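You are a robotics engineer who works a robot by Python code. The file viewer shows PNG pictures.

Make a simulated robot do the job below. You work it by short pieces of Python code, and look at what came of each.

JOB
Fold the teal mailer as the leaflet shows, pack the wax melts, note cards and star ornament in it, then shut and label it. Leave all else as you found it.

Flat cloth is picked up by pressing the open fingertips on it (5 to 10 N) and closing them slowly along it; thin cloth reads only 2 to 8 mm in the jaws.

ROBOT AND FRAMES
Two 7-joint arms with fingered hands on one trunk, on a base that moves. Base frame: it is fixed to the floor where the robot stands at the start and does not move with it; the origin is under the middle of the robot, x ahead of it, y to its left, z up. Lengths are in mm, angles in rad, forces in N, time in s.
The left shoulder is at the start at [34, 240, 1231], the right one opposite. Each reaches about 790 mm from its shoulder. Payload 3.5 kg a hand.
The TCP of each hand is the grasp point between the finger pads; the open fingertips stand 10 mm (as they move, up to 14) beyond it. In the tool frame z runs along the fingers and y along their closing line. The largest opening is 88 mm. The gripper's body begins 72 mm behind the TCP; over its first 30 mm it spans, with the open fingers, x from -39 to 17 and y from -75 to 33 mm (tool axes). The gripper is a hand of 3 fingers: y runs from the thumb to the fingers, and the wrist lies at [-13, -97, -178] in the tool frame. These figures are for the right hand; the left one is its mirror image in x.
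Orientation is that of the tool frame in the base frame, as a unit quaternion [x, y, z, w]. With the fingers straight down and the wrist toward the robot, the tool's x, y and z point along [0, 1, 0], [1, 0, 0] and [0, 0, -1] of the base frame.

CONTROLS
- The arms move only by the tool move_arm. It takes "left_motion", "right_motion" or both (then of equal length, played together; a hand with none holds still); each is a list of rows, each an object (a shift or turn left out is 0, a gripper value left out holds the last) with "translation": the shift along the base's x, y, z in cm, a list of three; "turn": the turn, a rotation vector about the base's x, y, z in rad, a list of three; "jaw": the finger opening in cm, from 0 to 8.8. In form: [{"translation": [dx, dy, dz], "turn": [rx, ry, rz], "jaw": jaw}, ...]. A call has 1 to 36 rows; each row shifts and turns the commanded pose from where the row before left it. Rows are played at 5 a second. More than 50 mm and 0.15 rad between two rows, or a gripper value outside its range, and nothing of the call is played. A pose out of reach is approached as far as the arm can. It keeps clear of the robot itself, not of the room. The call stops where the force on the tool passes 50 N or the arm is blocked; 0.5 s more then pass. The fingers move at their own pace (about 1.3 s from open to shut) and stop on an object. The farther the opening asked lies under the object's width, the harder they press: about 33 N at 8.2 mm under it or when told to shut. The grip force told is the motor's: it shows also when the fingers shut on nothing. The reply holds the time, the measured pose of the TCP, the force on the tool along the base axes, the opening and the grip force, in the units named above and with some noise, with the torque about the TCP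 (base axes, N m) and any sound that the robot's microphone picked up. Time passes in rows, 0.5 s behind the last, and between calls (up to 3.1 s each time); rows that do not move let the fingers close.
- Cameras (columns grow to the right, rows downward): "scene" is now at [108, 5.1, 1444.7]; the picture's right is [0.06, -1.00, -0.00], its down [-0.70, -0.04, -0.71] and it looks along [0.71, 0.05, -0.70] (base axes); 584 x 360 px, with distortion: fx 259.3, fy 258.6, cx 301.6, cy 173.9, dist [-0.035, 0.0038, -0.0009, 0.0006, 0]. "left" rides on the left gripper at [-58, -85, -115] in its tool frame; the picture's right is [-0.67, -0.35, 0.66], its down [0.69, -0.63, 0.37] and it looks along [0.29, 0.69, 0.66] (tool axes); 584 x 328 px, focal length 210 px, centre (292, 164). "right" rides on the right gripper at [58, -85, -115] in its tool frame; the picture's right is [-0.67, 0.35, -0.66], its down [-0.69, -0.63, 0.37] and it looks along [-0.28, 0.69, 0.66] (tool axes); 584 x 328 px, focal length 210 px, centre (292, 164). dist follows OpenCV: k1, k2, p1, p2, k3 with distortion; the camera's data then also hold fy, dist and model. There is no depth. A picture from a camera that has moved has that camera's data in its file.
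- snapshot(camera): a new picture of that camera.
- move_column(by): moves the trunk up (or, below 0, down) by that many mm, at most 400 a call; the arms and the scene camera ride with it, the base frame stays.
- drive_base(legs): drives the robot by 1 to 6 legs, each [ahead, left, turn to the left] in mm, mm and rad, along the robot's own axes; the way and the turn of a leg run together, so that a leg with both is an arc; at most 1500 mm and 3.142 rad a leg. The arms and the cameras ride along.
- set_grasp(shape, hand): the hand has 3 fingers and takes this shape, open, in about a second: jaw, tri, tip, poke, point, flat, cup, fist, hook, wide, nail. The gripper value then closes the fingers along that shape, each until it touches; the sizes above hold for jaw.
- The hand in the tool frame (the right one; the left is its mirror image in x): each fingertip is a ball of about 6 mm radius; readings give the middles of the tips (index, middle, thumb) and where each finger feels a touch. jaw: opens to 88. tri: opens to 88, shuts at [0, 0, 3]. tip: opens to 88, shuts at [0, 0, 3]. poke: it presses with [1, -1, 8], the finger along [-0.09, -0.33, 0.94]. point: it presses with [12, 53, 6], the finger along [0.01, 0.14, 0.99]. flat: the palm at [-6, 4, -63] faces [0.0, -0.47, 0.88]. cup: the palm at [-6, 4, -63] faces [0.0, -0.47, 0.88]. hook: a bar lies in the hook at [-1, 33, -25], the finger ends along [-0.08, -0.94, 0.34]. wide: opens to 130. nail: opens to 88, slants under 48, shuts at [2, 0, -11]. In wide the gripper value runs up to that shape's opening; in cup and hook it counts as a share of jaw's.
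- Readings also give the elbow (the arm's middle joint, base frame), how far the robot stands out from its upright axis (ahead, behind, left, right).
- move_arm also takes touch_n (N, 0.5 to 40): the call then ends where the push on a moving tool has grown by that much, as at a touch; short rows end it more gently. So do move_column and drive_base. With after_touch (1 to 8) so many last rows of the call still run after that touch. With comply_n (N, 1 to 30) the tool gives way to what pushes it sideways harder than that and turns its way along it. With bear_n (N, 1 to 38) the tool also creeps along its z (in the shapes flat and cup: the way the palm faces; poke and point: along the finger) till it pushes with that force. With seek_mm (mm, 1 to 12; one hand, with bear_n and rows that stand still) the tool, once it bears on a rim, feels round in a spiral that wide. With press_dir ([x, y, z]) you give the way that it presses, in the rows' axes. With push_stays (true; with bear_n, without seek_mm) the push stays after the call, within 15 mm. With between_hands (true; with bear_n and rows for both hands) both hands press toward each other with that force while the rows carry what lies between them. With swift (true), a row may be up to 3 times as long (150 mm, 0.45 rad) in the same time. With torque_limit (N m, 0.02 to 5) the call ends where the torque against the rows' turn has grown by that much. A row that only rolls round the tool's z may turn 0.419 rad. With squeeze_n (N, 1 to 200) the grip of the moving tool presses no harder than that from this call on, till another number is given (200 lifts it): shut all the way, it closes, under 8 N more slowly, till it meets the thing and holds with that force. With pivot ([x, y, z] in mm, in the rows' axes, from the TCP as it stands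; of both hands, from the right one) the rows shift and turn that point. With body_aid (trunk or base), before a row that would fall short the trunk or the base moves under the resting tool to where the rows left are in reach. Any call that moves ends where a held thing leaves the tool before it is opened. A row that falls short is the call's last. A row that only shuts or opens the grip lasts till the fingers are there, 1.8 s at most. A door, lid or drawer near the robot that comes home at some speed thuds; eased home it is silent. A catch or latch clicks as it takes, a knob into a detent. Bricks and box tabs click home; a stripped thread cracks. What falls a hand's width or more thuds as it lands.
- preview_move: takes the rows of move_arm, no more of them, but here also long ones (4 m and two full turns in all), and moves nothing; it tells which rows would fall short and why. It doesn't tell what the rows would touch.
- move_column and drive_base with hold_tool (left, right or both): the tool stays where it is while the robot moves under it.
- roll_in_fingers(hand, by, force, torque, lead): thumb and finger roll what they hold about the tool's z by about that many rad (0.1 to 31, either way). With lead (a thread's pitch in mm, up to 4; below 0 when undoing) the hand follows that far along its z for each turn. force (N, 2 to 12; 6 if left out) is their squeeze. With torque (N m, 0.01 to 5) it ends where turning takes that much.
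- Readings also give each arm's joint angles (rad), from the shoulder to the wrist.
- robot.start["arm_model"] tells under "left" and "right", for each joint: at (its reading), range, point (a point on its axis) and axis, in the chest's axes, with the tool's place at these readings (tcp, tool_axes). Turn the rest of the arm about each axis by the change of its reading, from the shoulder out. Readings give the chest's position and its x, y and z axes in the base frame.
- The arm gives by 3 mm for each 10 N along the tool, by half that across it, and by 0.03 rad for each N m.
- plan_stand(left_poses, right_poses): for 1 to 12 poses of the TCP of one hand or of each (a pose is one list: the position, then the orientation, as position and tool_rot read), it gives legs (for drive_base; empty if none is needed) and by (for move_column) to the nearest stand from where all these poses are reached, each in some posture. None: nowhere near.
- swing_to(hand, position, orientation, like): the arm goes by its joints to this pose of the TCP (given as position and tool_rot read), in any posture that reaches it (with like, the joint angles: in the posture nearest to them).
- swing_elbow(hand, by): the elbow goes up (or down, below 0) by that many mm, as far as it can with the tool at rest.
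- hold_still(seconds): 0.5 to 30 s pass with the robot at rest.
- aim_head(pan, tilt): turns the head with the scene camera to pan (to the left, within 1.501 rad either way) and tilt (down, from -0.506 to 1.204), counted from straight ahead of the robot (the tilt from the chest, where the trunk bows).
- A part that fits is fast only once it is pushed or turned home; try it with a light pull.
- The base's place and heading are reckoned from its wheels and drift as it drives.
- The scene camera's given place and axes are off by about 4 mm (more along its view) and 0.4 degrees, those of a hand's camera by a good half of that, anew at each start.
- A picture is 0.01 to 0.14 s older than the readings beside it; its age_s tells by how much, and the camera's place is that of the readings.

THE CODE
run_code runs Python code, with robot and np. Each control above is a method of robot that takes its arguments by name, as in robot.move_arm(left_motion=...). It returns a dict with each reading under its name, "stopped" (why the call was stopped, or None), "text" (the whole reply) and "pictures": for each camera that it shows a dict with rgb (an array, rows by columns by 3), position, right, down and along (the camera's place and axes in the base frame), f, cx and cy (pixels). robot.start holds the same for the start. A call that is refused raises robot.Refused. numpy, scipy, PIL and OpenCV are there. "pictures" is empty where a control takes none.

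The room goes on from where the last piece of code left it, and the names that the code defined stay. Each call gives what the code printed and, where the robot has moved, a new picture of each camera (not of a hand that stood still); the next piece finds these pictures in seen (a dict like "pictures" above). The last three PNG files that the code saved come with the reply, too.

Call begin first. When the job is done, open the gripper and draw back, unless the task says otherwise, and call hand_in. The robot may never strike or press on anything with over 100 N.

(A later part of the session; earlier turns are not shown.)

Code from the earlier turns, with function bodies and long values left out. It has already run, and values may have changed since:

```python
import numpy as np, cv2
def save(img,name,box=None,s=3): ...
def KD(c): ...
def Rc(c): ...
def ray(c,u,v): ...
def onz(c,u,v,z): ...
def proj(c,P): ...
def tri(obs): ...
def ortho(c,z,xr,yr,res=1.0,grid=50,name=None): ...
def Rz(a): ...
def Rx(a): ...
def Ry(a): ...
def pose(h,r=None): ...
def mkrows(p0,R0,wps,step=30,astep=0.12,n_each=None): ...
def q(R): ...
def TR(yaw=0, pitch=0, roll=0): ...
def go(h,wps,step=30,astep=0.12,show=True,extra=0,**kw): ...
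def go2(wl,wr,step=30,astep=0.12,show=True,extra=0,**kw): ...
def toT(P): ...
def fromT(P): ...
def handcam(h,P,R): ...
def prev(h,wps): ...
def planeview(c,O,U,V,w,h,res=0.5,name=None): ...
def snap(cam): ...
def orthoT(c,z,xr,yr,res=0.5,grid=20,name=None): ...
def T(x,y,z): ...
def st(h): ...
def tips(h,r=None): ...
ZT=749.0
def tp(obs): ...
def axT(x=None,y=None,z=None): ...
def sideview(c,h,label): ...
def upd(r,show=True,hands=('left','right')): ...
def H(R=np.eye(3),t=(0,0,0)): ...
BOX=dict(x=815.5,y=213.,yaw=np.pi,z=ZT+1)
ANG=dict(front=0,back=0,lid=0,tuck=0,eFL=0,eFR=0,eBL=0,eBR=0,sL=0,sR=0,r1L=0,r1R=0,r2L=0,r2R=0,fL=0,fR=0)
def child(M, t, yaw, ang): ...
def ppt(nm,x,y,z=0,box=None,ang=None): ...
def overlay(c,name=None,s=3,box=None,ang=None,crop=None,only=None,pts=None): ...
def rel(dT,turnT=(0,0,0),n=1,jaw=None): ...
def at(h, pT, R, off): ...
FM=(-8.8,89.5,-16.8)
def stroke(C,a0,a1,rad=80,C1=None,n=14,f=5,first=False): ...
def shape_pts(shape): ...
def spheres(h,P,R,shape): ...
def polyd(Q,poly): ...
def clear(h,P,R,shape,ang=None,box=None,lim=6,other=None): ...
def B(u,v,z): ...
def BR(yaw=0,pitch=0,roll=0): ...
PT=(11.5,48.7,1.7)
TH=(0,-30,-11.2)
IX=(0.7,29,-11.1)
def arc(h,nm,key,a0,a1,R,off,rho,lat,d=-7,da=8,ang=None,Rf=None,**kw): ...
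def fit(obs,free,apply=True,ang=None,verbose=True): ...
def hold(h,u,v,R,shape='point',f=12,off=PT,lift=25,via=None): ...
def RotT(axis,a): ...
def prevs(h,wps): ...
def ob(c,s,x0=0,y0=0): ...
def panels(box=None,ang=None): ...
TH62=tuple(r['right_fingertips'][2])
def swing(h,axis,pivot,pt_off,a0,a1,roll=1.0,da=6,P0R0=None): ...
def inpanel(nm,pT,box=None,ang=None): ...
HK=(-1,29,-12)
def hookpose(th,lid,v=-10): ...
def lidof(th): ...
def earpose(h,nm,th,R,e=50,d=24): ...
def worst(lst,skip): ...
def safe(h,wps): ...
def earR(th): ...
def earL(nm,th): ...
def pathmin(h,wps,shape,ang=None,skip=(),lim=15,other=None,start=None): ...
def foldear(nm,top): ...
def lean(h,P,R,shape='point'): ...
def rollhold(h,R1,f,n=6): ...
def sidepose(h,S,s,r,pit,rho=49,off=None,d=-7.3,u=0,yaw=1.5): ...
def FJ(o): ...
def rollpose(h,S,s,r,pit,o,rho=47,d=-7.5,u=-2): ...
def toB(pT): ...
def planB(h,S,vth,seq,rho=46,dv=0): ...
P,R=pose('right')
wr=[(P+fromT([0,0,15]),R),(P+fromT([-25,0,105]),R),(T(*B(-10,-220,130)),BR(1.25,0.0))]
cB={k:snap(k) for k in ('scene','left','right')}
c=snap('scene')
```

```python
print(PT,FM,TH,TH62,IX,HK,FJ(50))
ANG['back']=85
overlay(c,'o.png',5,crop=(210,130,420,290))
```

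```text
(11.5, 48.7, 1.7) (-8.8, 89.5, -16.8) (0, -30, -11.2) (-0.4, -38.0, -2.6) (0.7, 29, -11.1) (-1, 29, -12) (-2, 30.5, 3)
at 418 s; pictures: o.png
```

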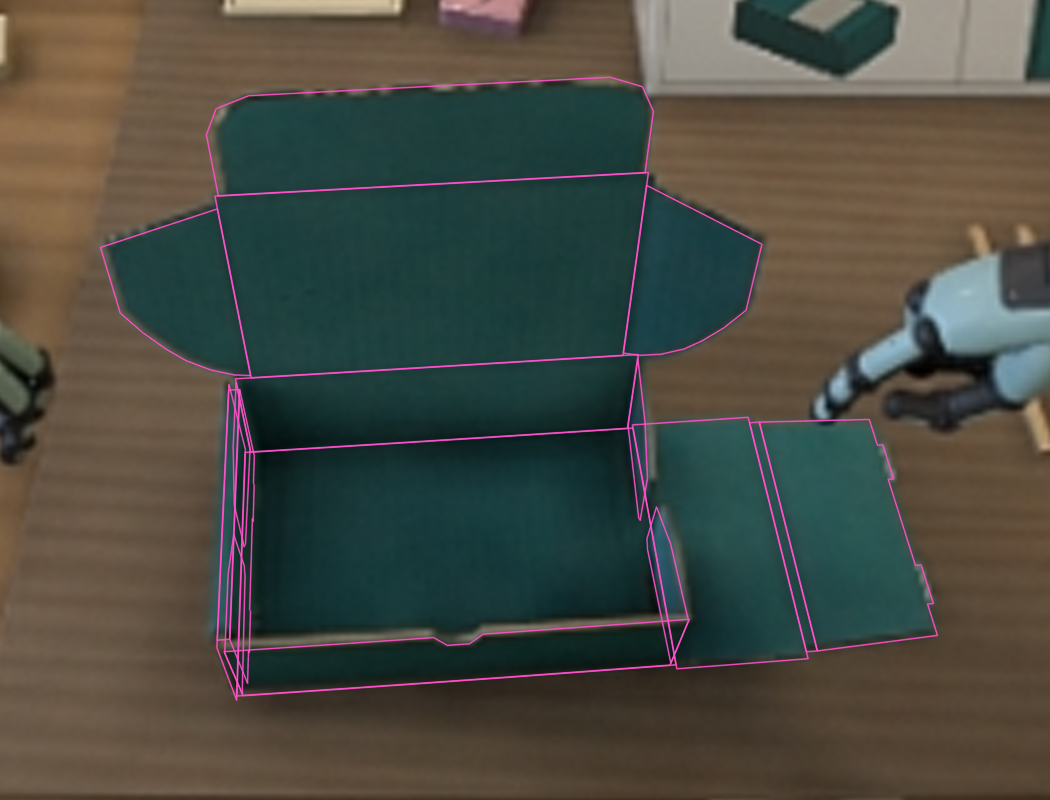

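```python
def flapclear(A0):
    # min u-gap between flap fR's outline and the rising panel's back edge
    out=[]
    M,poly=panels(None,A0)['fR']
    for (x,y) in poly:
        p=toB((M@np.array([x,y,0,1.]))[:3]); rad=np.hypot(p[1]+106.5,p[2])
        if rad<138 and p[1]<-100:
            w=69 if rad<66 else 65.5-3*(rad-70.5)/61.5
            out.append(round(p[0]-w-1,1))
    return out
for l in (1,-5,-10,-15,-20): print(l,flapclear(dict(back=85,lid=l)))
for b in (82,80): print(b,flapclear(dict(back=b,lid=-10)))
def lean2(h,P,R,shape='point'):
    last=None
    for d in np.arange(0,40,0.5):
        A=dict(back=85-0.15*d,lid=1-0.85*d)
        l=[c for c in clear(h,P,R,shape,A,lim=0.5) if c[0] in('lid','fL','fR','tuck','back')]
        if not l: return d,last
        last=l
for u in (10,20,30):
  for yaw in (-1.2,-1.4):
    for roll in (0,-0.2,-0.3,-0.4,-0.5):
        R=BR(yaw,-0.2,roll); P=at('left',B(u,12,6),R,PT)
        print(u,yaw,roll,lean2('left',P,R),[c for c in clear('left',P,R,'point',lim=5) if c[0] not in ('lid','fL','fR','tuck','base','table')])
```

```text
1 [np.float64(3.1), np.float64(-0.7), np.float64(-4.1), np.float64(-6.0), np.float64(-7.9), np.float64(-9.2)]
-5 [np.float64(3.5), np.float64(0.3), np.float64(-2.0), np.float64(-2.9), np.float64(-3.3), np.float64(-2.8)]
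-10 [np.float64(3.8), np.float64(1.3), np.float64(-0.2), np.float64(-0.2), np.float64(0.7), np.float64(2.6)]
-15 [np.float64(4.2), np.float64(2.2), np.float64(1.7), np.float64(2.6), np.float64(4.7), np.float64(8.0)]
-20 [np.float64(4.6), np.float64(3.2), np.float64(3.5), np.float64(5.4), np.float64(8.8), np.float64(13.4)]
82 [np.float64(7.4), np.float64(5.2), np.float64(4.3), np.float64(4.8), np.float64(6.5), np.float64(9.2)]
80 [np.float64(9.8), np.float64(7.8), np.float64(7.2), np.float64(8.1), np.float64(10.3), np.float64(13.5)]
10 -1.2 0 (np.float64(0.0), None) []
10 -1.2 -0.2 (np.float64(0.0), None) []
10 -1.2 -0.3 (np.float64(2.5), [('fL', 'wrist', -0.2)]) []
10 -1.2 -0.4 (np.float64(10.0), [('fL', 'wrist', 0.4)]) []
10 -1.2 -0.5 (np.float64(19.5), [('fL', 'wrist', 0.1)]) [('back', 'palm', 3.0)]
10 -1.4 0 (np.float64(0.0), None) []
10 -1.4 -0.2 (np.float64(6.0), [('fL', 'wrist', 0.2)]) []
10 -1.4 -0.3 (np.float64(14.5), [('fL', 'wrist', 0.5)]) []
10 -1.4 -0.4 (np.float64(25.0), [('fL', 'wrist', 0.2)]) [('back', 'palm', 2.7)]
10 -1.4 -0.5 (np.float64(38.0), [('fL', 'wrist', 0.3)]) [('back', 'mid1', 1.9), ('back', 'palm', -4.7)]
20 -1.2 0 (np.float64(0.0), None) []
20 -1.2 -0.2 (np.float64(0.5), [('fL', 'wrist', 0.3)]) []
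20 -1.2 -0.3 (np.float64(8.5), [('fL', 'wrist', 0.5)]) []
20 -1.2 -0.4 (np.float64(18.0), [('fL', 'wrist', 0.5)]) [('back', 'mid1', 2.1), ('back', 'palm', -1.2)]
20 -1.2 -0.5 None [('back', 'mid1', -2.8), ('back', 'palm', -6.7)]
20 -1.4 0 (np.float64(0.0), None) []
20 -1.4 -0.2 (np.float64(12.0), [('lid', 'wrist', -0.1), ('fL', 'wrist', -0.1)]) []
20 -1.4 -0.3 (np.float64(22.0), [('lid', 'wrist', 0.3), ('fL', 'wrist', 0.2)]) [('back', 'mid1', 3.5), ('back', 'palm', 0.8)]
20 -1.4 -0.4 None [('back', 'mid1', -2.6), ('back', 'palm', -6.5)]
20 -1.4 -0.5 None [('back', 'mid1', -8.0), ('back', 'palm', -11.5)]
30 -1.2 0 (np.float64(0.0), None) []
30 -1.2 -0.2 (np.float64(7.0), [('lid', 'wrist', 0.3), ('fL', 'wrist', -0.1)]) [('back', 'mid1', 4.6), ('back', 'palm', 4.0)]
30 -1.2 -0.3 (np.float64(26.0), [('lid', 'palm', 0.5)]) [('back', 'mid1', -1.7), ('back', 'palm', -2.9)]
30 -1.2 -0.4 None [('back', 'mid1', -7.8), ('back', 'palm', -9.6)]
30 -1.2 -0.5 None [('back', 'idx1', 1.6), ('back', 'mid1', -7.8), ('back', 'palm', -7.7)]
30 -1.4 0 (np.float64(2.0), [('lid', 'wrist', 0.0)]) []
30 -1.4 -0.2 (np.float64(19.5), [('lid', 'wrist', 0.3), ('fL', 'wrist', 0.3)]) [('back', 'mid1', 0.8), ('back', 'palm', 1.1)]
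30 -1.4 -0.3 None [('back', 'mid1', -5.1), ('back', 'mid2', 4.9), ('back', 'palm', -4.9)]
30 -1.4 -0.4 None [('back', 'idx1', 4.7), ('back', 'mid1', -8.2), ('back', 'mid2', 2.8), ('back', 'palm', -6.5)]
30 -1.4 -0.5 None [('back', 'idx1', -2.3), ('back', 'mid1', -7.7), ('back', 'mid2', 0.9), ('back', 'mid3', 3.2), ('back', 'th1', 1.9), ('back', 'palm', -3.2)]
at 418 s; pictures: none, as the robot has not moved
```

```python
for f in (0,5,10): print(f,flapclear(dict(back=85,lid=1,fR=f)))
RG=BR(-0.03,0,-0.4)
for v in (20,30,45):
    PL=T(*B(-69,v,46))
    print(v,clear('left',PL,RG,('jaw',45),lim=8))
    oth=('left',PL,RG,('jaw',0))
    res=[]
    for (s,r,p) in [(14,9,.62),(48,17,.45),(70,18,.25),(90,32,.05)]:
        (P,R),A=sidepose('right','R',s,r,p); res.append([c for c in clear('right',P,R,('nail',62),A,lim=3,other=oth) if c[0]=='other'])
    for (s,r,p) in [(46,4,.55),(76,16,.5),(90,60,.5),(90,110,.48)]:
        (P,R),A=rollpose('right','R',s,r,p,56); res.append([c for c in clear('right',P,R,('jaw',56),A,lim=3,other=oth) if c[0]=='other'])
    print(res)
PL=T(*B(-69,30,46))
W=[(T(*B(-40,190,160)),BR(-1.0,0,-0.1)),(T(*B(-75,80,140)),BR(-0.3,0,-0.35)),(T(*B(-69,30,100)),RG),(PL,RG)]
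print(prevs('left',W)); print(pathmin('left',W,('jaw',45)))
print(toT(RG@np.array([0,0,1])),toT(RG@np.array([0,1,0])),toT(PL+RG@np.array([13,-97,-178])))
```

```text
0 [np.float64(6.3), np.float64(7.0), np.float64(8.1), np.float64(9.4), np.float64(11.1), np.float64(13.1)]
5 [np.float64(5.6), np.float64(5.3), np.float64(5.5), np.float64(6.1), np.float64(7.1), np.float64(8.3)]
10 [np.float64(4.9), np.float64(3.7), np.float64(2.9), np.float64(2.8), np.float64(3.0), np.float64(3.6)]
20 []
[[], [], [], [], [], [], [], []]
30 []
[[], [], [], [], [], [], [], []]
45 []
[[], [], [], [], [], [], [], []]
every row is in reach
{}
[ 0.016 -0.389 -0.921] [0.999 0.04  0.   ] [446.661 334.414 953.886]
at 418 s; pictures: scene
```

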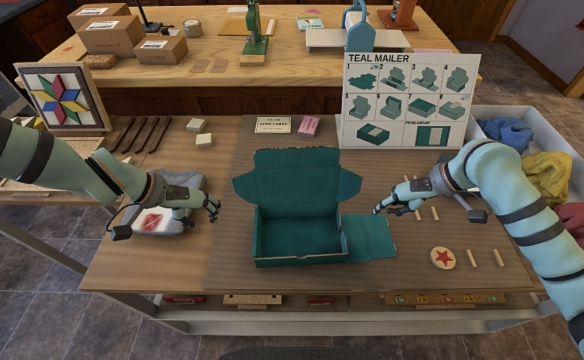

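```python
W=[(T(*B(-40,190,160)),BR(-1.0,0,-0.1),45),(T(*B(-75,80,140)),BR(-0.3,0,-0.35),45),(T(*B(-69,30,95)),RG,45)]
safe('left',W); r=go('left',W,squeeze_n=15)
cl=snap('left'); overlay(cl,'o.png',2)
```

```text
t=421.6
 left: T=[545.4 255.9 844. ] F=[-0.   0.6 -0.5] gap=43.6 gf=0.0 elbow=[ 507.  603. 1091.]
at 422 s; pictures: scene, left, o.png
```

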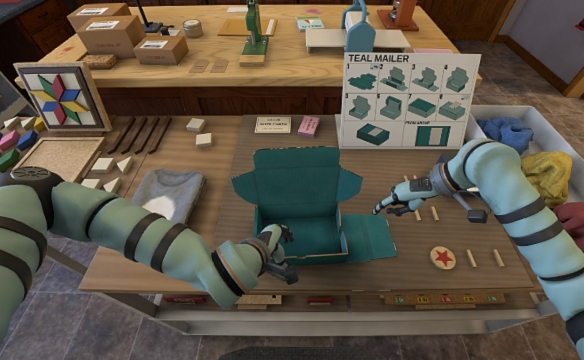

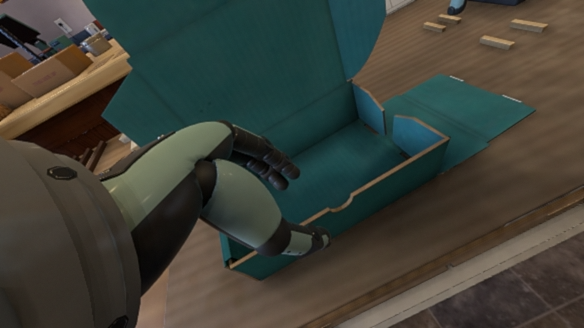

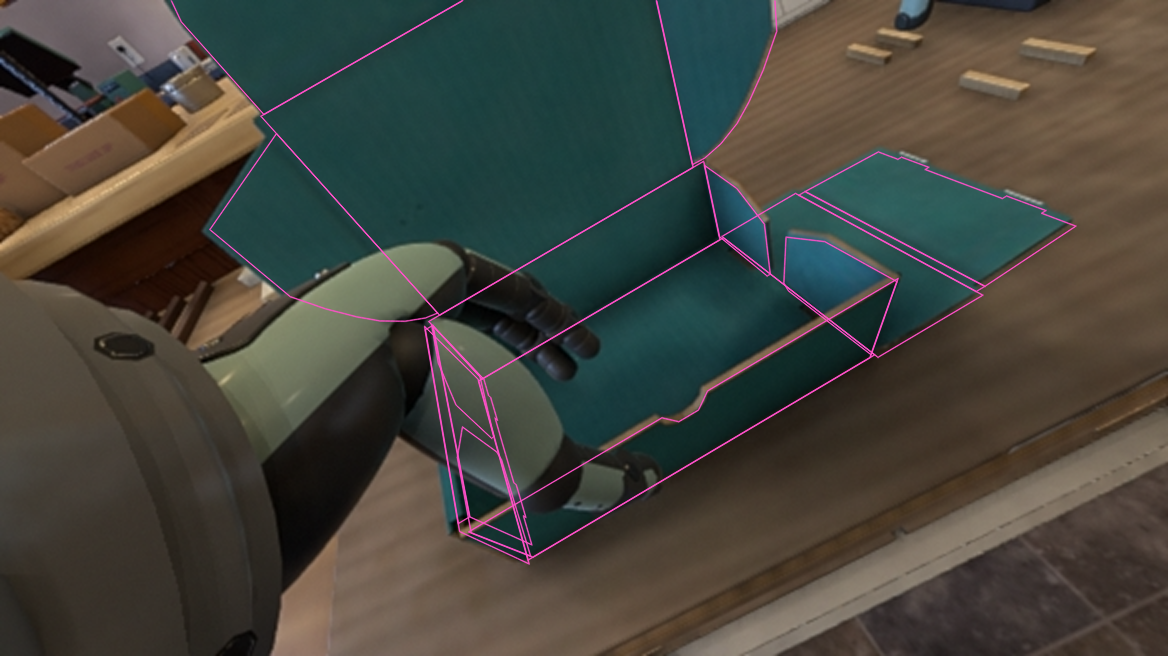

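```python
r=go('left',[(T(*B(-69,30,45)),RG,45)],step=15,touch_n=4)
r=upd(robot.move_arm(left_motion=[{'jaw':0}]+[{}]*3,squeeze_n=18),True,('left',))
# plan push on fR
Rp=BR(0.7,0.9)
p0=toB(ppt('fR',46,80,8)); print('contact',p0.round(1),toB(ppt('fR',46,80,8,ang=dict(fR=-12,lid=-10,back=84))).round(1))
for yaw,pit in ((0.7,0.9),(0.3,0.9),(0.4,0.6),(0.2,1.1)):
    Rp=BR(yaw,pit)
    P1=at('right',B(p0[0]-15,p0[1]-2,p0[2]),Rp,PT); P2=at('right',B(p0[0]+48,p0[1]-4,p0[2]),Rp,PT)
    print(yaw,pit,prevs('right',[(P1,Rp),(P2,Rp)])[:200],clear('right',P1,Rp,'point',lim=12),clear('right',P2,Rp,'point',dict(fR=-12,lid=-10,back=84),lim=12))
```

```text
t=424.0
 left: T=[546.8 257.2 794.4] F=[ 0.3  0.5 -0.5] gap=43.6 gf=0.1 elbow=[ 484.  606. 1044.]
t=426.4
 left: T=[546.7 257.5 793.9] F=[-0.1  1.  -0.1] gap=0.0 gf=18.2 elbow=[ 484.  606. 1044.]
  > left_mean force: [0.11, 0.07, 0.09]
  > left_touch: [[-4.8, -0.3, 4.4], [9.8, -0.2, 2.2], [-0.3, -4.1, 2.2]]
  > right_mean force: [-0.21, -0.07, 0.24]
contact [  52.2 -134.3  146.9] [  97.5 -142.2  141.6]
0.7 0.9 every row is in reach [] [('fR', 'idx2', 10.3), ('fR', 'idx3', -1.0)]
0.3 0.9 every row is in reach [] [('fR', 'idx3', -1.0)]
0.4 0.6 every row is in reach [] [('fR', 'idx2', 11.1), ('fR', 'idx3', -1.0)]
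0.2 1.1 every row is in reach [] [('front', 'cam', 2.9), ('eFR', 'cam', 4.0), ('fR', 'idx3', -1.0)]
at 426 s; pictures: scene, left
```

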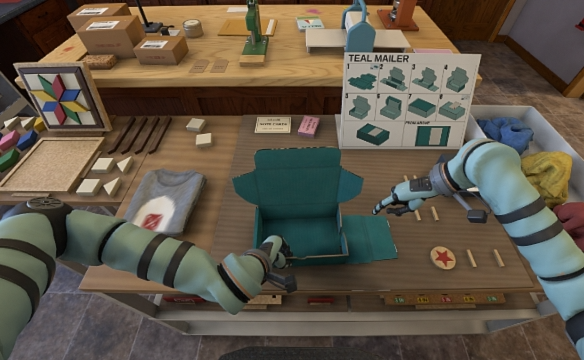

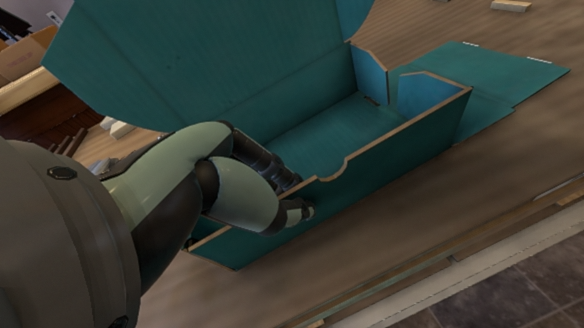

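```python
Rp=BR(0.5,0.85)
P1=at('right',B(35,-136,147),Rp,PT); P2=at('right',B(85,-138,144),Rp,PT)
W=[(at('right',B(10,-170,150),BR(0.8,0.5),PT),BR(0.8,0.5)),(P1,Rp)]
safe('right',W+[(P2,Rp)]); print(pathmin('right',W,'point',other=('left',*pose('left'),('jaw',0))))
r=go('right',W)
r=go('right',[(P2,Rp)],step=8,extra=3)
c=snap('scene'); cl=snap('left')
overlay(c,'o.png',5,crop=(210,130,420,290),ang=dict(fR=0,lid=-8))
```

```text
{}
t=428.9
 right: T=[639.7  71.4 860.7] F=[ 0.8 -0.5 -0.8] gap=0.0 gf=0.1 elbow=[192. -49. 865.]
  > left_touch: [[-4.7, -1.3, 4.1], [10.0, 0.2, 3.6], [0.2, -4.5, 1.5]]
t=431.4
 right: T=[690.6  72.4 856.8] F=[-0.1 -0.6  0.2] gap=80.7 gf=0.1 elbow=[245. -83. 870.]
  > left_mean force: [0.59, -0.7, 0.94]
  > left_touch: [[-6.2, -1.3, 4.2], [8.6, -0.9, 3.2], [-0.3, -4.4, 2.1]]
  > right_mean force: [-1.08, 0.4, -0.02]
  > right_touch: [[8.0, 58.8, 5.0], -, -]
at 431 s; pictures: scene, right, o.png
```

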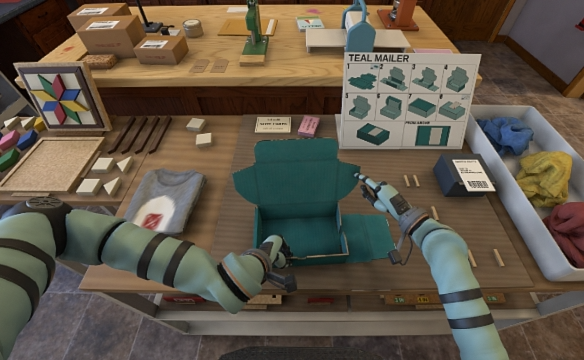

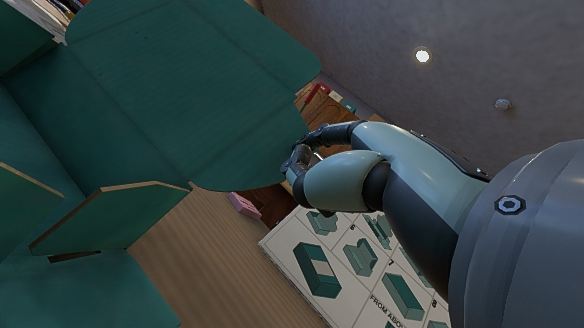

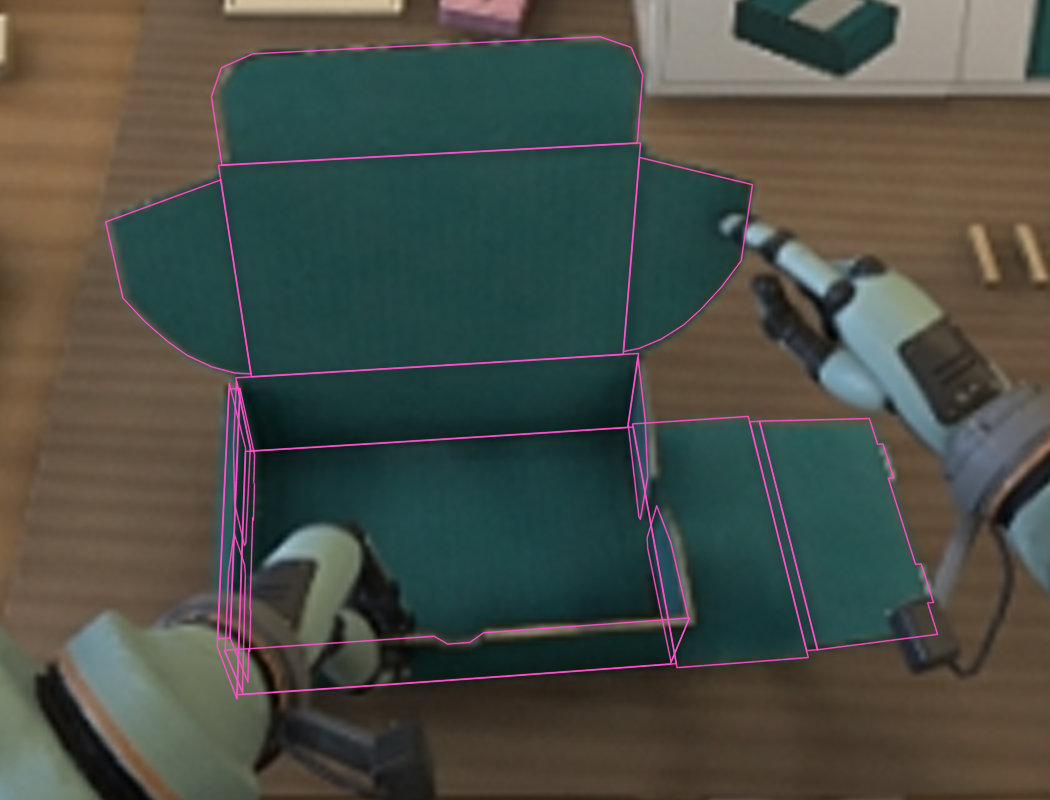

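```python
P3=at('right',B(102,-137,141),Rp,PT)
r=go('right',[(P3,Rp)],step=6,extra=3)
c=snap('scene'); overlay(c,'o1.png',4,crop=(210,120,420,290),ang=dict(fR=-14,lid=-11))
r=go('right',[(P1,Rp)],step=12,extra=2)
c=snap('scene'); overlay(c,'o.png',5,crop=(210,130,420,290),ang=dict(fR=8))
cr=snap('right'); overlay(cr,'o2.png',2,ang=dict(fR=8))
```

```text
t=432.9
 right: T=[707.2  74.7 855.1] F=[-1.6 -0.1 -0.1] gap=80.7 gf=0.0 elbow=[263. -81. 872.]
  > left_mean force: [0.82, -0.9, 1.08]
  > left_touch: [[-5.8, -1.0, 3.5], [8.6, -0.7, 3.1], [-1.2, -3.3, 2.2]]
  > right_mean force: [-1.15, 0.31, 0.45]
  > right_touch: [[9.2, 58.2, 3.5], -, -]
t=434.6
 right: T=[642.3  70.4 860.2] F=[0.2 0.8 0.3] gap=80.7 gf=0.0 elbow=[196. -84. 868.]
  > left_mean force: [0.4, -0.07, 0.21]
  > left_touch: [[-5.8, -0.9, 3.7], [8.4, -1.0, 2.5], [-1.1, -4.1, 1.9]]
  > right_mean force: [-0.06, 0.04, 0.29]
at 435 s; pictures: scene, right, o1.png, o.png, o2.png
```

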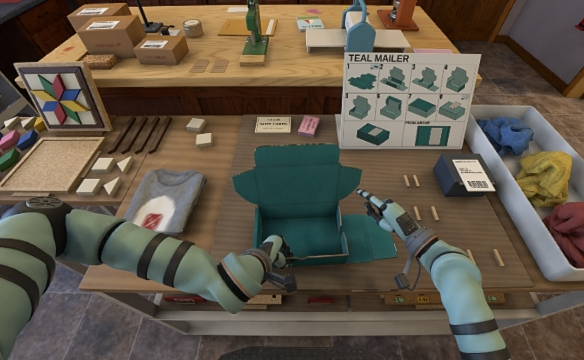

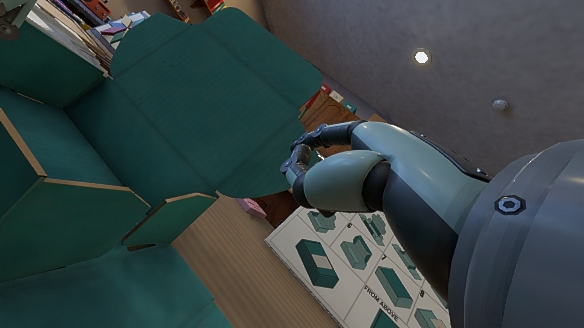

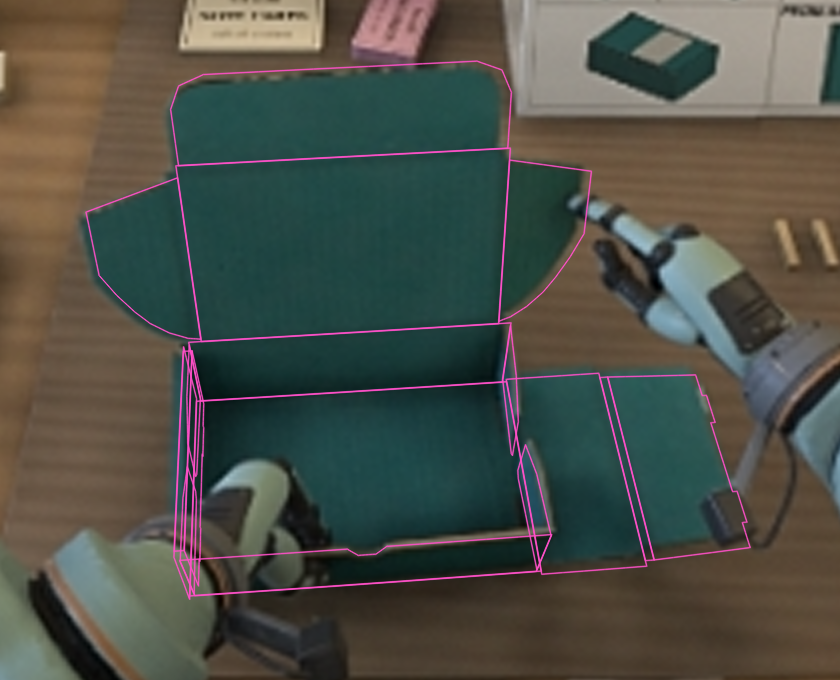

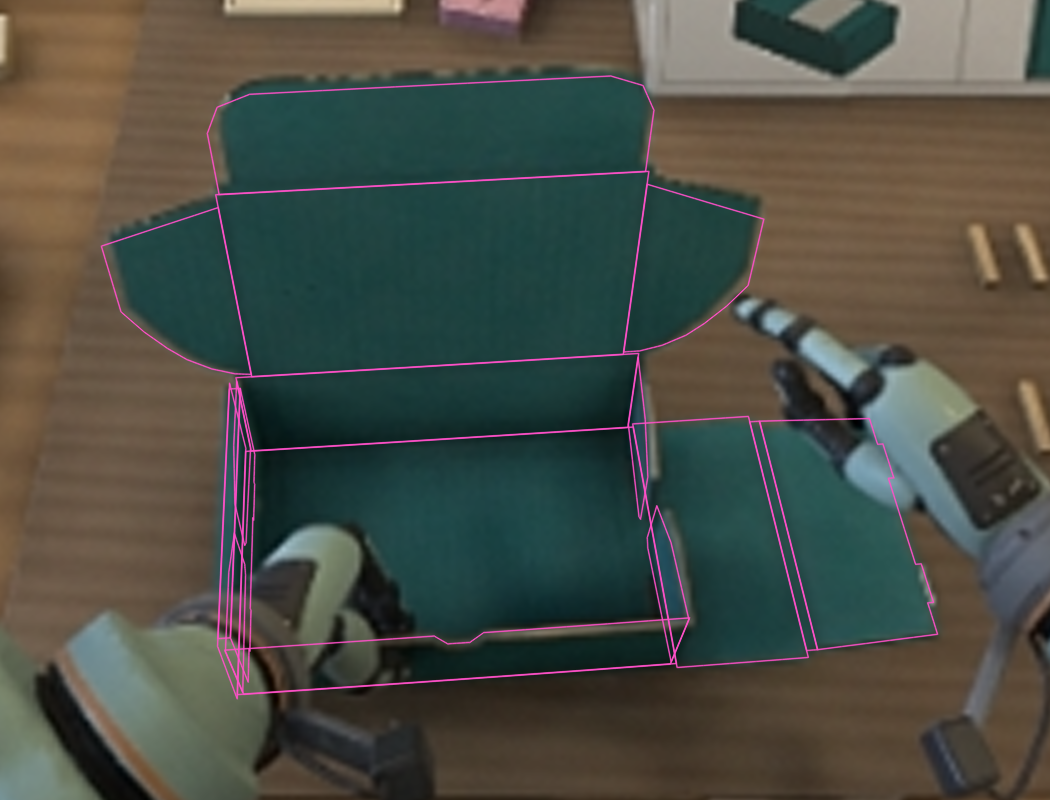

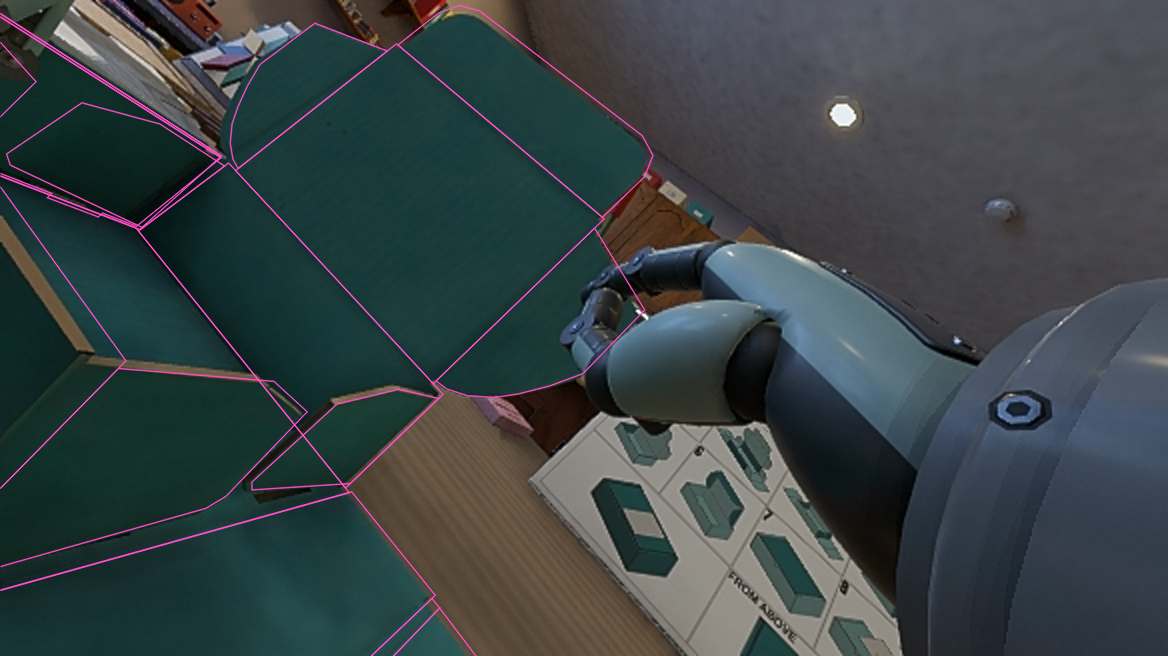

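```python
ANG.update(fR=4,lid=-1,front=85.5)
cl=snap('left'); overlay(cl,'o.png',4,crop=(230,0,584,220))
```

```text
at 435 s; pictures: o.png
```

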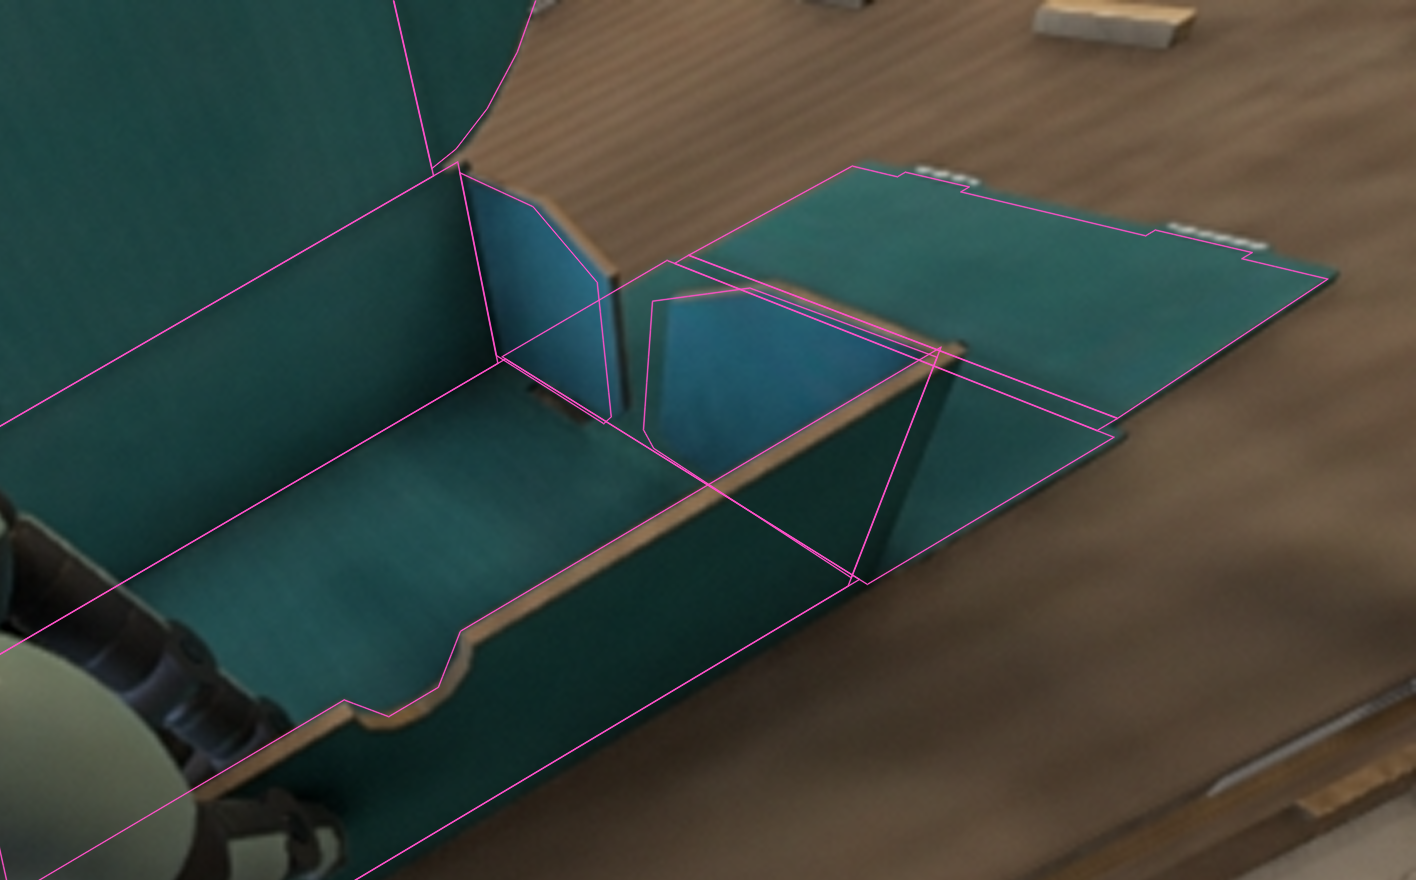

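```python
o=ob(cl,4,230,0); o2=ob(cr,2)
obs=[o('front',(63.5,103.5),958,350),o('front',(63.5,11),468,638),o('front',(63.5,-11),348,708),o('r2R',(61.5,62.5),860,162),o('r2R',(61.5,-62.5),1337,274),o('sR',(65,-69),1124,436),o('back',(64.5,-103.5),462,166),o('eBR',(63,45.5),613,274),
 o2('front',(63.5,103.5),85,355),o2('sR',(65,69),440,597),o2('back',(64.5,-103.5),440,393)]
fit(obs,['x','y','yaw','front','back','eBR'])
overlay(cl,'o.png',4,crop=(230,0,584,220))
Rn=BR(1.5,0.63)
for v in (-275,-255,-222):
    P=at('right',B(-8,v,7.5),Rn,TH62); print(v,toT(P).round(1),prevs('right',[(P,Rn)])[:100],clear('right',P,Rn,('nail',62),lim=10))
    C,rad,nm=spheres('right',P,Rn,('nail',62))
    for k in ('th1','th2','th3','wrist','cam','bracket'):
        i=np.where(nm==k)[0]; j=i[np.argmin(C[i,2]-rad[i])]; print('  ',k,C[j].round(),round(C[j,2]-rad[j]-ZT,1))
```

```text
{'x': 618.2, 'y': 231.7, 'yaw': 0.06, 'front': 82.7, 'back': 85.2, 'eBR': 90.7} res [2.  1.4 1.2 0.9 2.  1.7 1.5 0.5 1.5 2.6 1.9]
-275 [626.7 -11.  776.8] every row is in reach [('table', 'th2', 7.1), ('table', 'th3', 5.5)]
   th1 [626. -69. 793.] 32.9
   th2 [626. -61. 764.] 7.1
   th3 [626. -45. 760.] 5.5
   wrist [ 638. -125.  845.] 57.7
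   cam [ 563. -157.  821.] 50.2
   bracket [ 563. -157.  821.] 65.2
-255 [625.5   8.9 776.8] every row is in reach [('table', 'th2', 7.1), ('table', 'th3', 5.5)]
   th1 [625. -49. 793.] 32.9
   th2 [625. -41. 764.] 7.1
   th3 [625. -25. 760.] 5.5
   wrist [ 637. -105.  845.] 57.7
   cam [ 562. -137.  821.] 50.2
   bracket [ 562. -137.  821.] 65.2
-222 [623.5  41.9 776.8] every row is in reach [('r2R', 'th2', 5.2), ('r2R', 'th3', 3.5), ('table', 'th2', 7.1), ('table', 'th3', 5.5)]
   th1 [623. -16. 793.] 32.9
   th2 [623.  -8. 764.] 7.1
   th3 [623.   8. 760.] 5.5
   wrist [635. -72. 845.] 57.7
   cam [ 560. -104.  821.] 50.2
   bracket [ 560. -104.  821.] 65.2
at 435 s; pictures: scene, o.png
```

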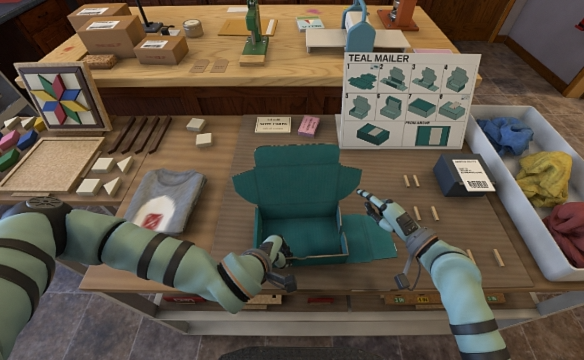

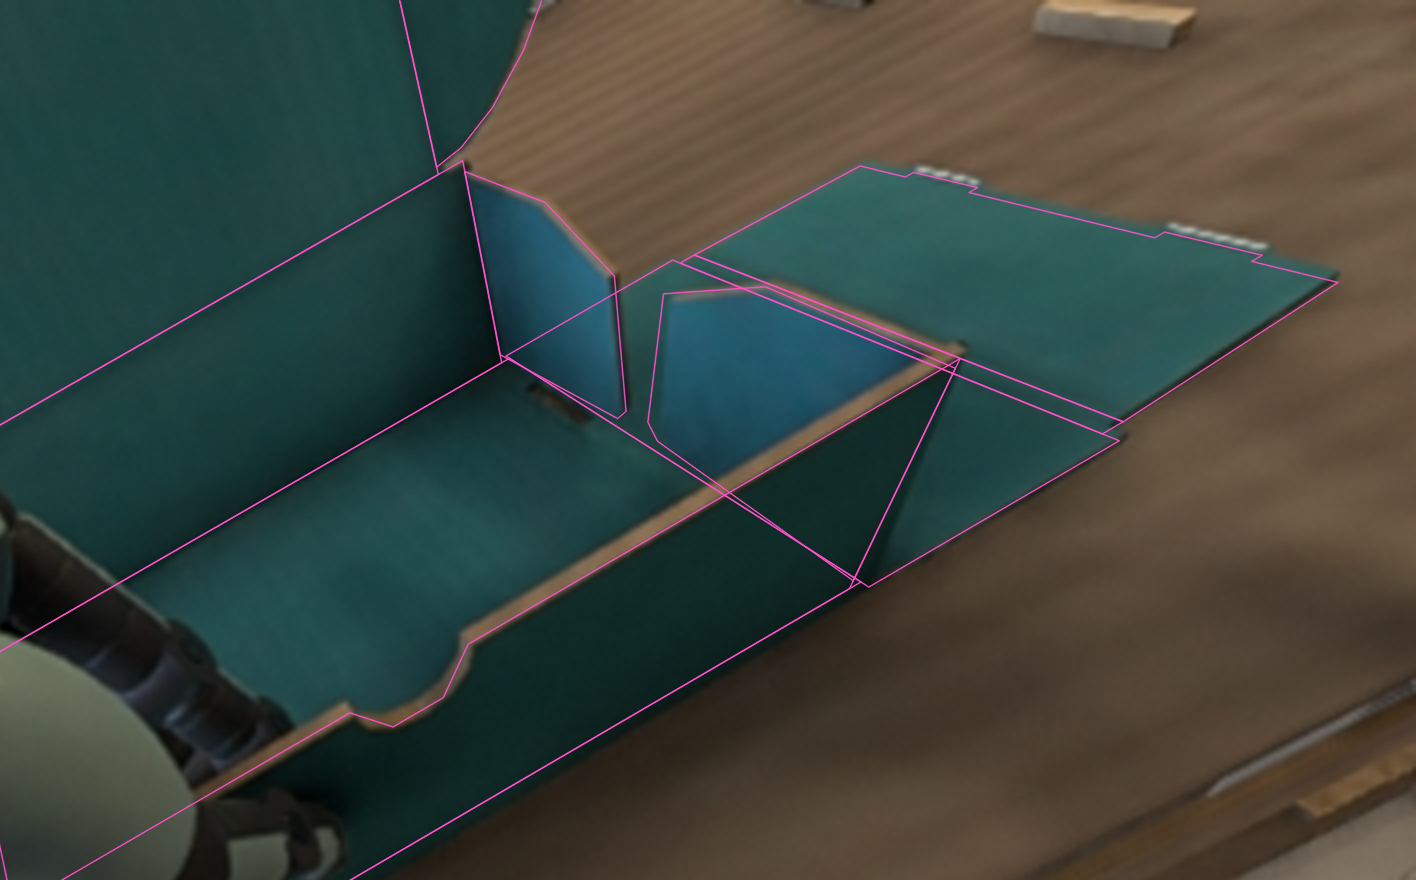

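```python
ANG['front']=84
Rm=BR(1.2,0.6)
W=[(T(*B(-5,-240,110)),Rm)]
safe('right',W); print(pathmin('right',W,'point')); go('right',W,show=False)
upd(robot.set_grasp(shape='nail',hand='right'),False)
W=[(at('right',B(-5,-268,40),Rn,TH62),Rn,62),(at('right',B(-5,-268,10),Rn,TH62),Rn,62)]
safe('right',W); print(pathmin('right',W,('nail',62)))
r=go('right',W,step=15,extra=3); print(np.array([toB(t) for t in tips('right')]).round(1), r['right_fingertips'])
```

```text
{}
{'table': ('th3', 8.0, 1)}
t=439.8
 right: T=[628.9  -2.6 778.8] F=[-0.6  0.3 -0.2] gap=61.6 gf=0.0 elbow=[ 361. -175.  947.]
  > left_mean force: [0.07, 0.48, 0.64]
  > left_touch: [[-3.8, -2.2, 3.4], [9.1, 0.1, 2.6], [-0.3, -4.1, 2.3]]
  > right_mean force: [0.2, 0.15, -0.33]
[[  -1.1 -205.9   53. ]
 [   3.3 -261.9   59.9]
 [  -4.8 -266.7   11. ]] [[-0.4, 36.9, -2.0], [-8.5, -4.1, -40.1], [-0.8, -37.1, -3.6]]
at 440 s; pictures: scene, right
```

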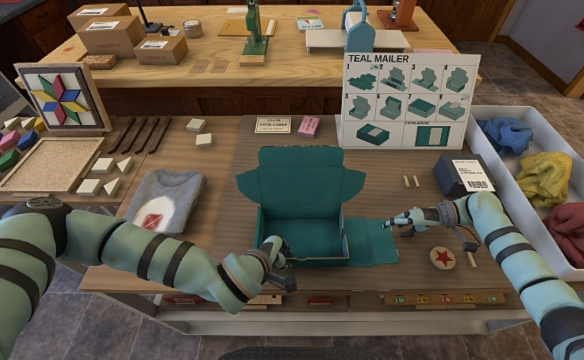

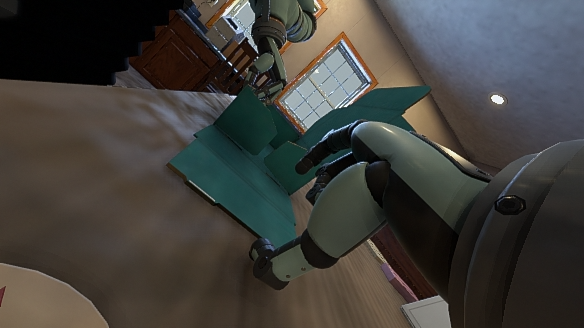

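```python
PL0,RL0=pose('left')
ax=Rz(BOX['yaw'])@np.array([1,0,0.])
r=go('left',[(PL0+[0,0,26],RotT(ax,-0.04)@RL0)],step=8,extra=3)
c=snap('scene'); cr=snap('right'); overlay(cr,'o.png',3,crop=(130,40,440,300))
```

```text
t=441.3
 left: T=[546.5 256.  819.9] F=[ 0.3 -0.6  0. ] gap=0.0 gf=18.1 elbow=[ 480.  615. 1050.]
  > left_mean force: [-0.09, 0.11, -0.23]
  > left_touch: [[-5.0, -0.7, 3.4], [10.3, 0.1, 2.8], [-0.3, -3.9, 3.6]]
  > right_mean force: [0.05, -0.03, 0.39]
at 441 s; pictures: scene, left, o.png
```

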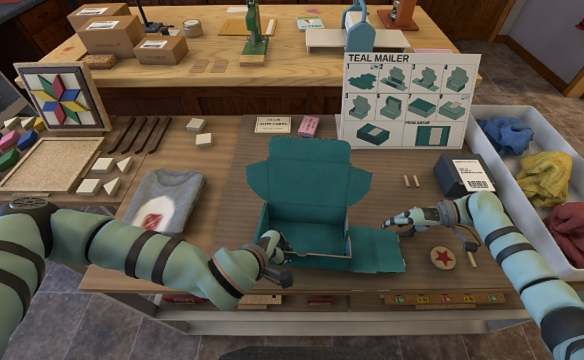

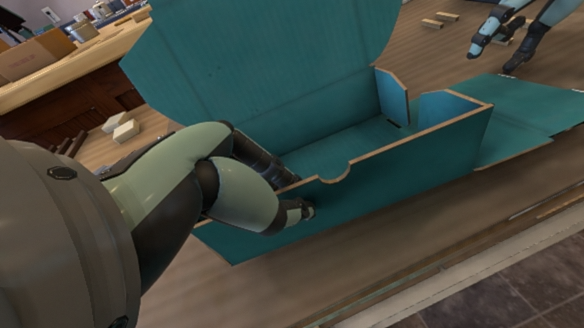

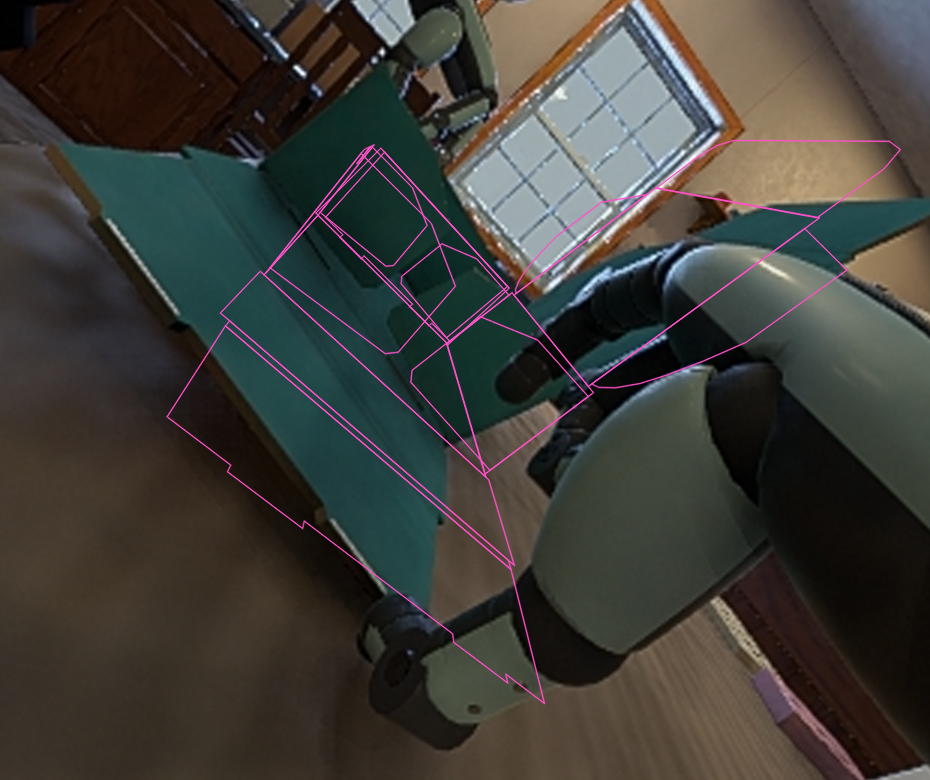

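```python
BOX0=dict(BOX)
cl=snap('left')
o=ob(cl,1); o2=ob(cr,3,130,40)
obs=[o('front',(63.5,103.5),492,104),o('front',(63.5,11),349,162),o('front',(63.5,-11),320,178),o('sR',(65,-69),551,137),o('back',(64.5,-103.5),376,67),o('front',(0,-103.5),232,265),
 o2('r2R',(61.5,-62.5),52,148),o2('r2R',(64.5,-46),93,218),o2('r2R',(64.5,-25),175,325),o2('r2R',(64.5,25),322,520),o2('sR',(65,69),440,522),o2('sR',(65,-69),187,150),o2('front',(63.5,103.5),385,68)]
b,a=fit(obs,['x','y','z','yaw','rx','ry','front','sR'],apply=False)
overlay(cr,'o.png',3,crop=(130,40,440,300),box=b,ang=a); overlay(c,'o2.png',4,crop=(210,120,460,300),box=b,ang=a)
for y in (-62,-30,0,30,62): print(y,ppt('r2R',61.5,y,box=b,ang=a).round(1))
print(tips('right').round(1))
```

```text
{'x': 602.7, 'y': 224.0, 'z': 766.1, 'yaw': -0.079, 'rx': 0.8, 'ry': 11.9, 'front': 83.5, 'sR': 0.3} res [1.8 0.8 3.9 6.9 2.9 1.3 0.3 4.3 0.7 0.9 0.2 1.5 2.3]
-62 [522.9  -9.  776.2]
-30 [554.2 -11.4 769.6]
0 [583.4 -13.7 763.5]
30 [612.7 -16.  757.3]
62 [643.9 -18.5 750.7]
[[629.6  26.1 802.1]
 [637.4 -29.5 809. ]
 [629.6 -34.8 760.1]]
at 441 s; pictures: o.png, o2.png
```

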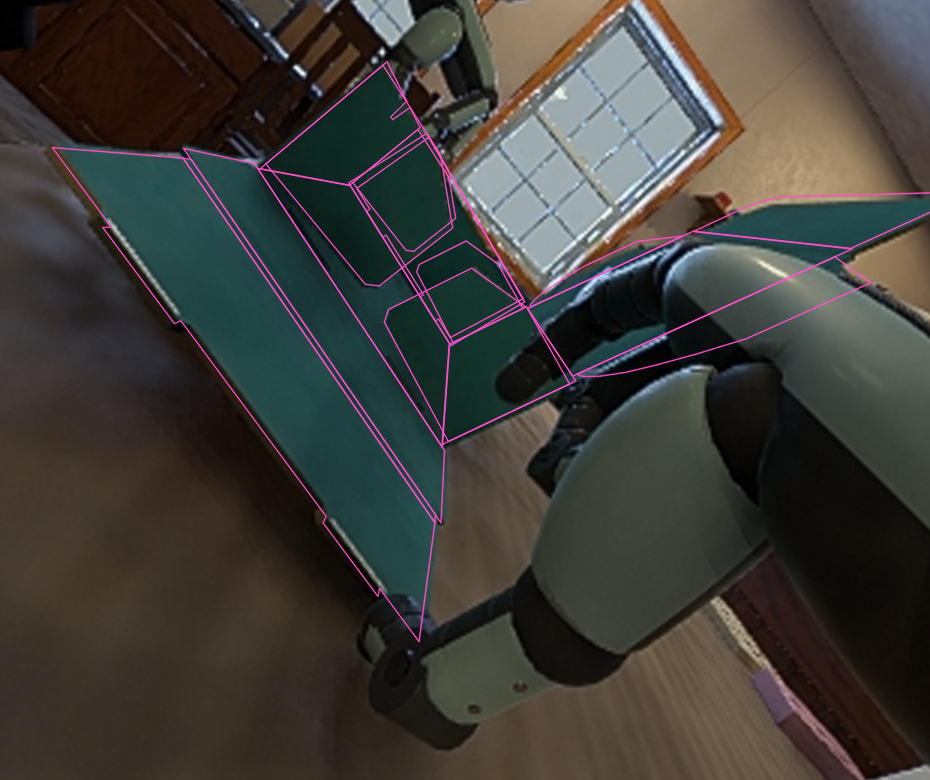

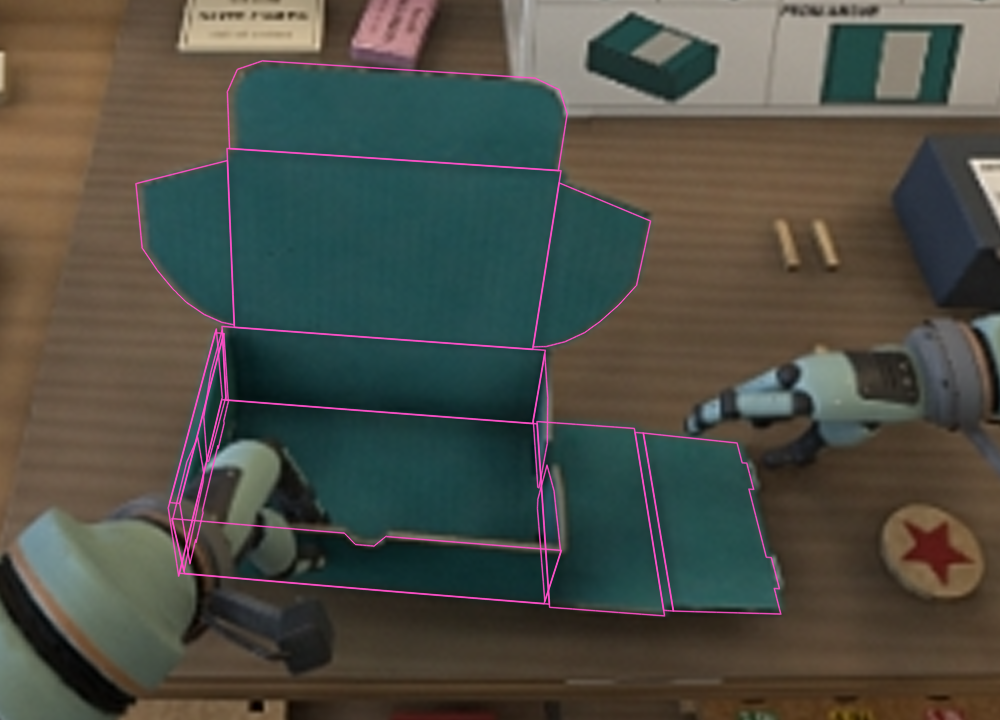

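```python
Pr,Rr=pose('right'); PL1,RL1=pose('left')
ay=Rz(BOX['yaw'])@np.array([0,1,0.])
wl=[(PL1+[0,0,10],RotT(ay,-0.15)@RL1)]; wr=[(Pr+fromT([-25,-6,-1.5]),Rr)]
safe('left',wl); safe('right',wr)
r=go2(wl,wr,step=6,astep=0.04,extra=3)
c=snap('scene'); cr=snap('right'); cl=snap('left'); overlay(cr,'o.png',3,crop=(130,40,440,300),box=b,ang=a); print(tips('right').round(1))
```

```text
t=443.0
 left: T=[546.8 256.9 829.3] F=[ 0.3  0.7 -1.1] gap=0.0 gf=17.7 elbow=[ 466.  618. 1029.]
 right: T=[604.4  -9.5 776.9] F=[ 0.6 -0.5  0.6] gap=61.6 gf=0.0 elbow=[ 334. -189.  940.]
  > left_mean force: [0.13, 0.0, -0.34]
  > left_touch: [[-4.5, -0.8, 1.7], [9.0, -1.5, 2.6], [-0.9, -4.3, 3.4]]
  > right_mean force: [-0.03, 0.1, 0.24]
[[605.   19.2 800.1]
 [612.7 -36.4 807. ]
 [604.9 -41.7 758.1]]
at 443 s; pictures: scene, right, left, o.png
```

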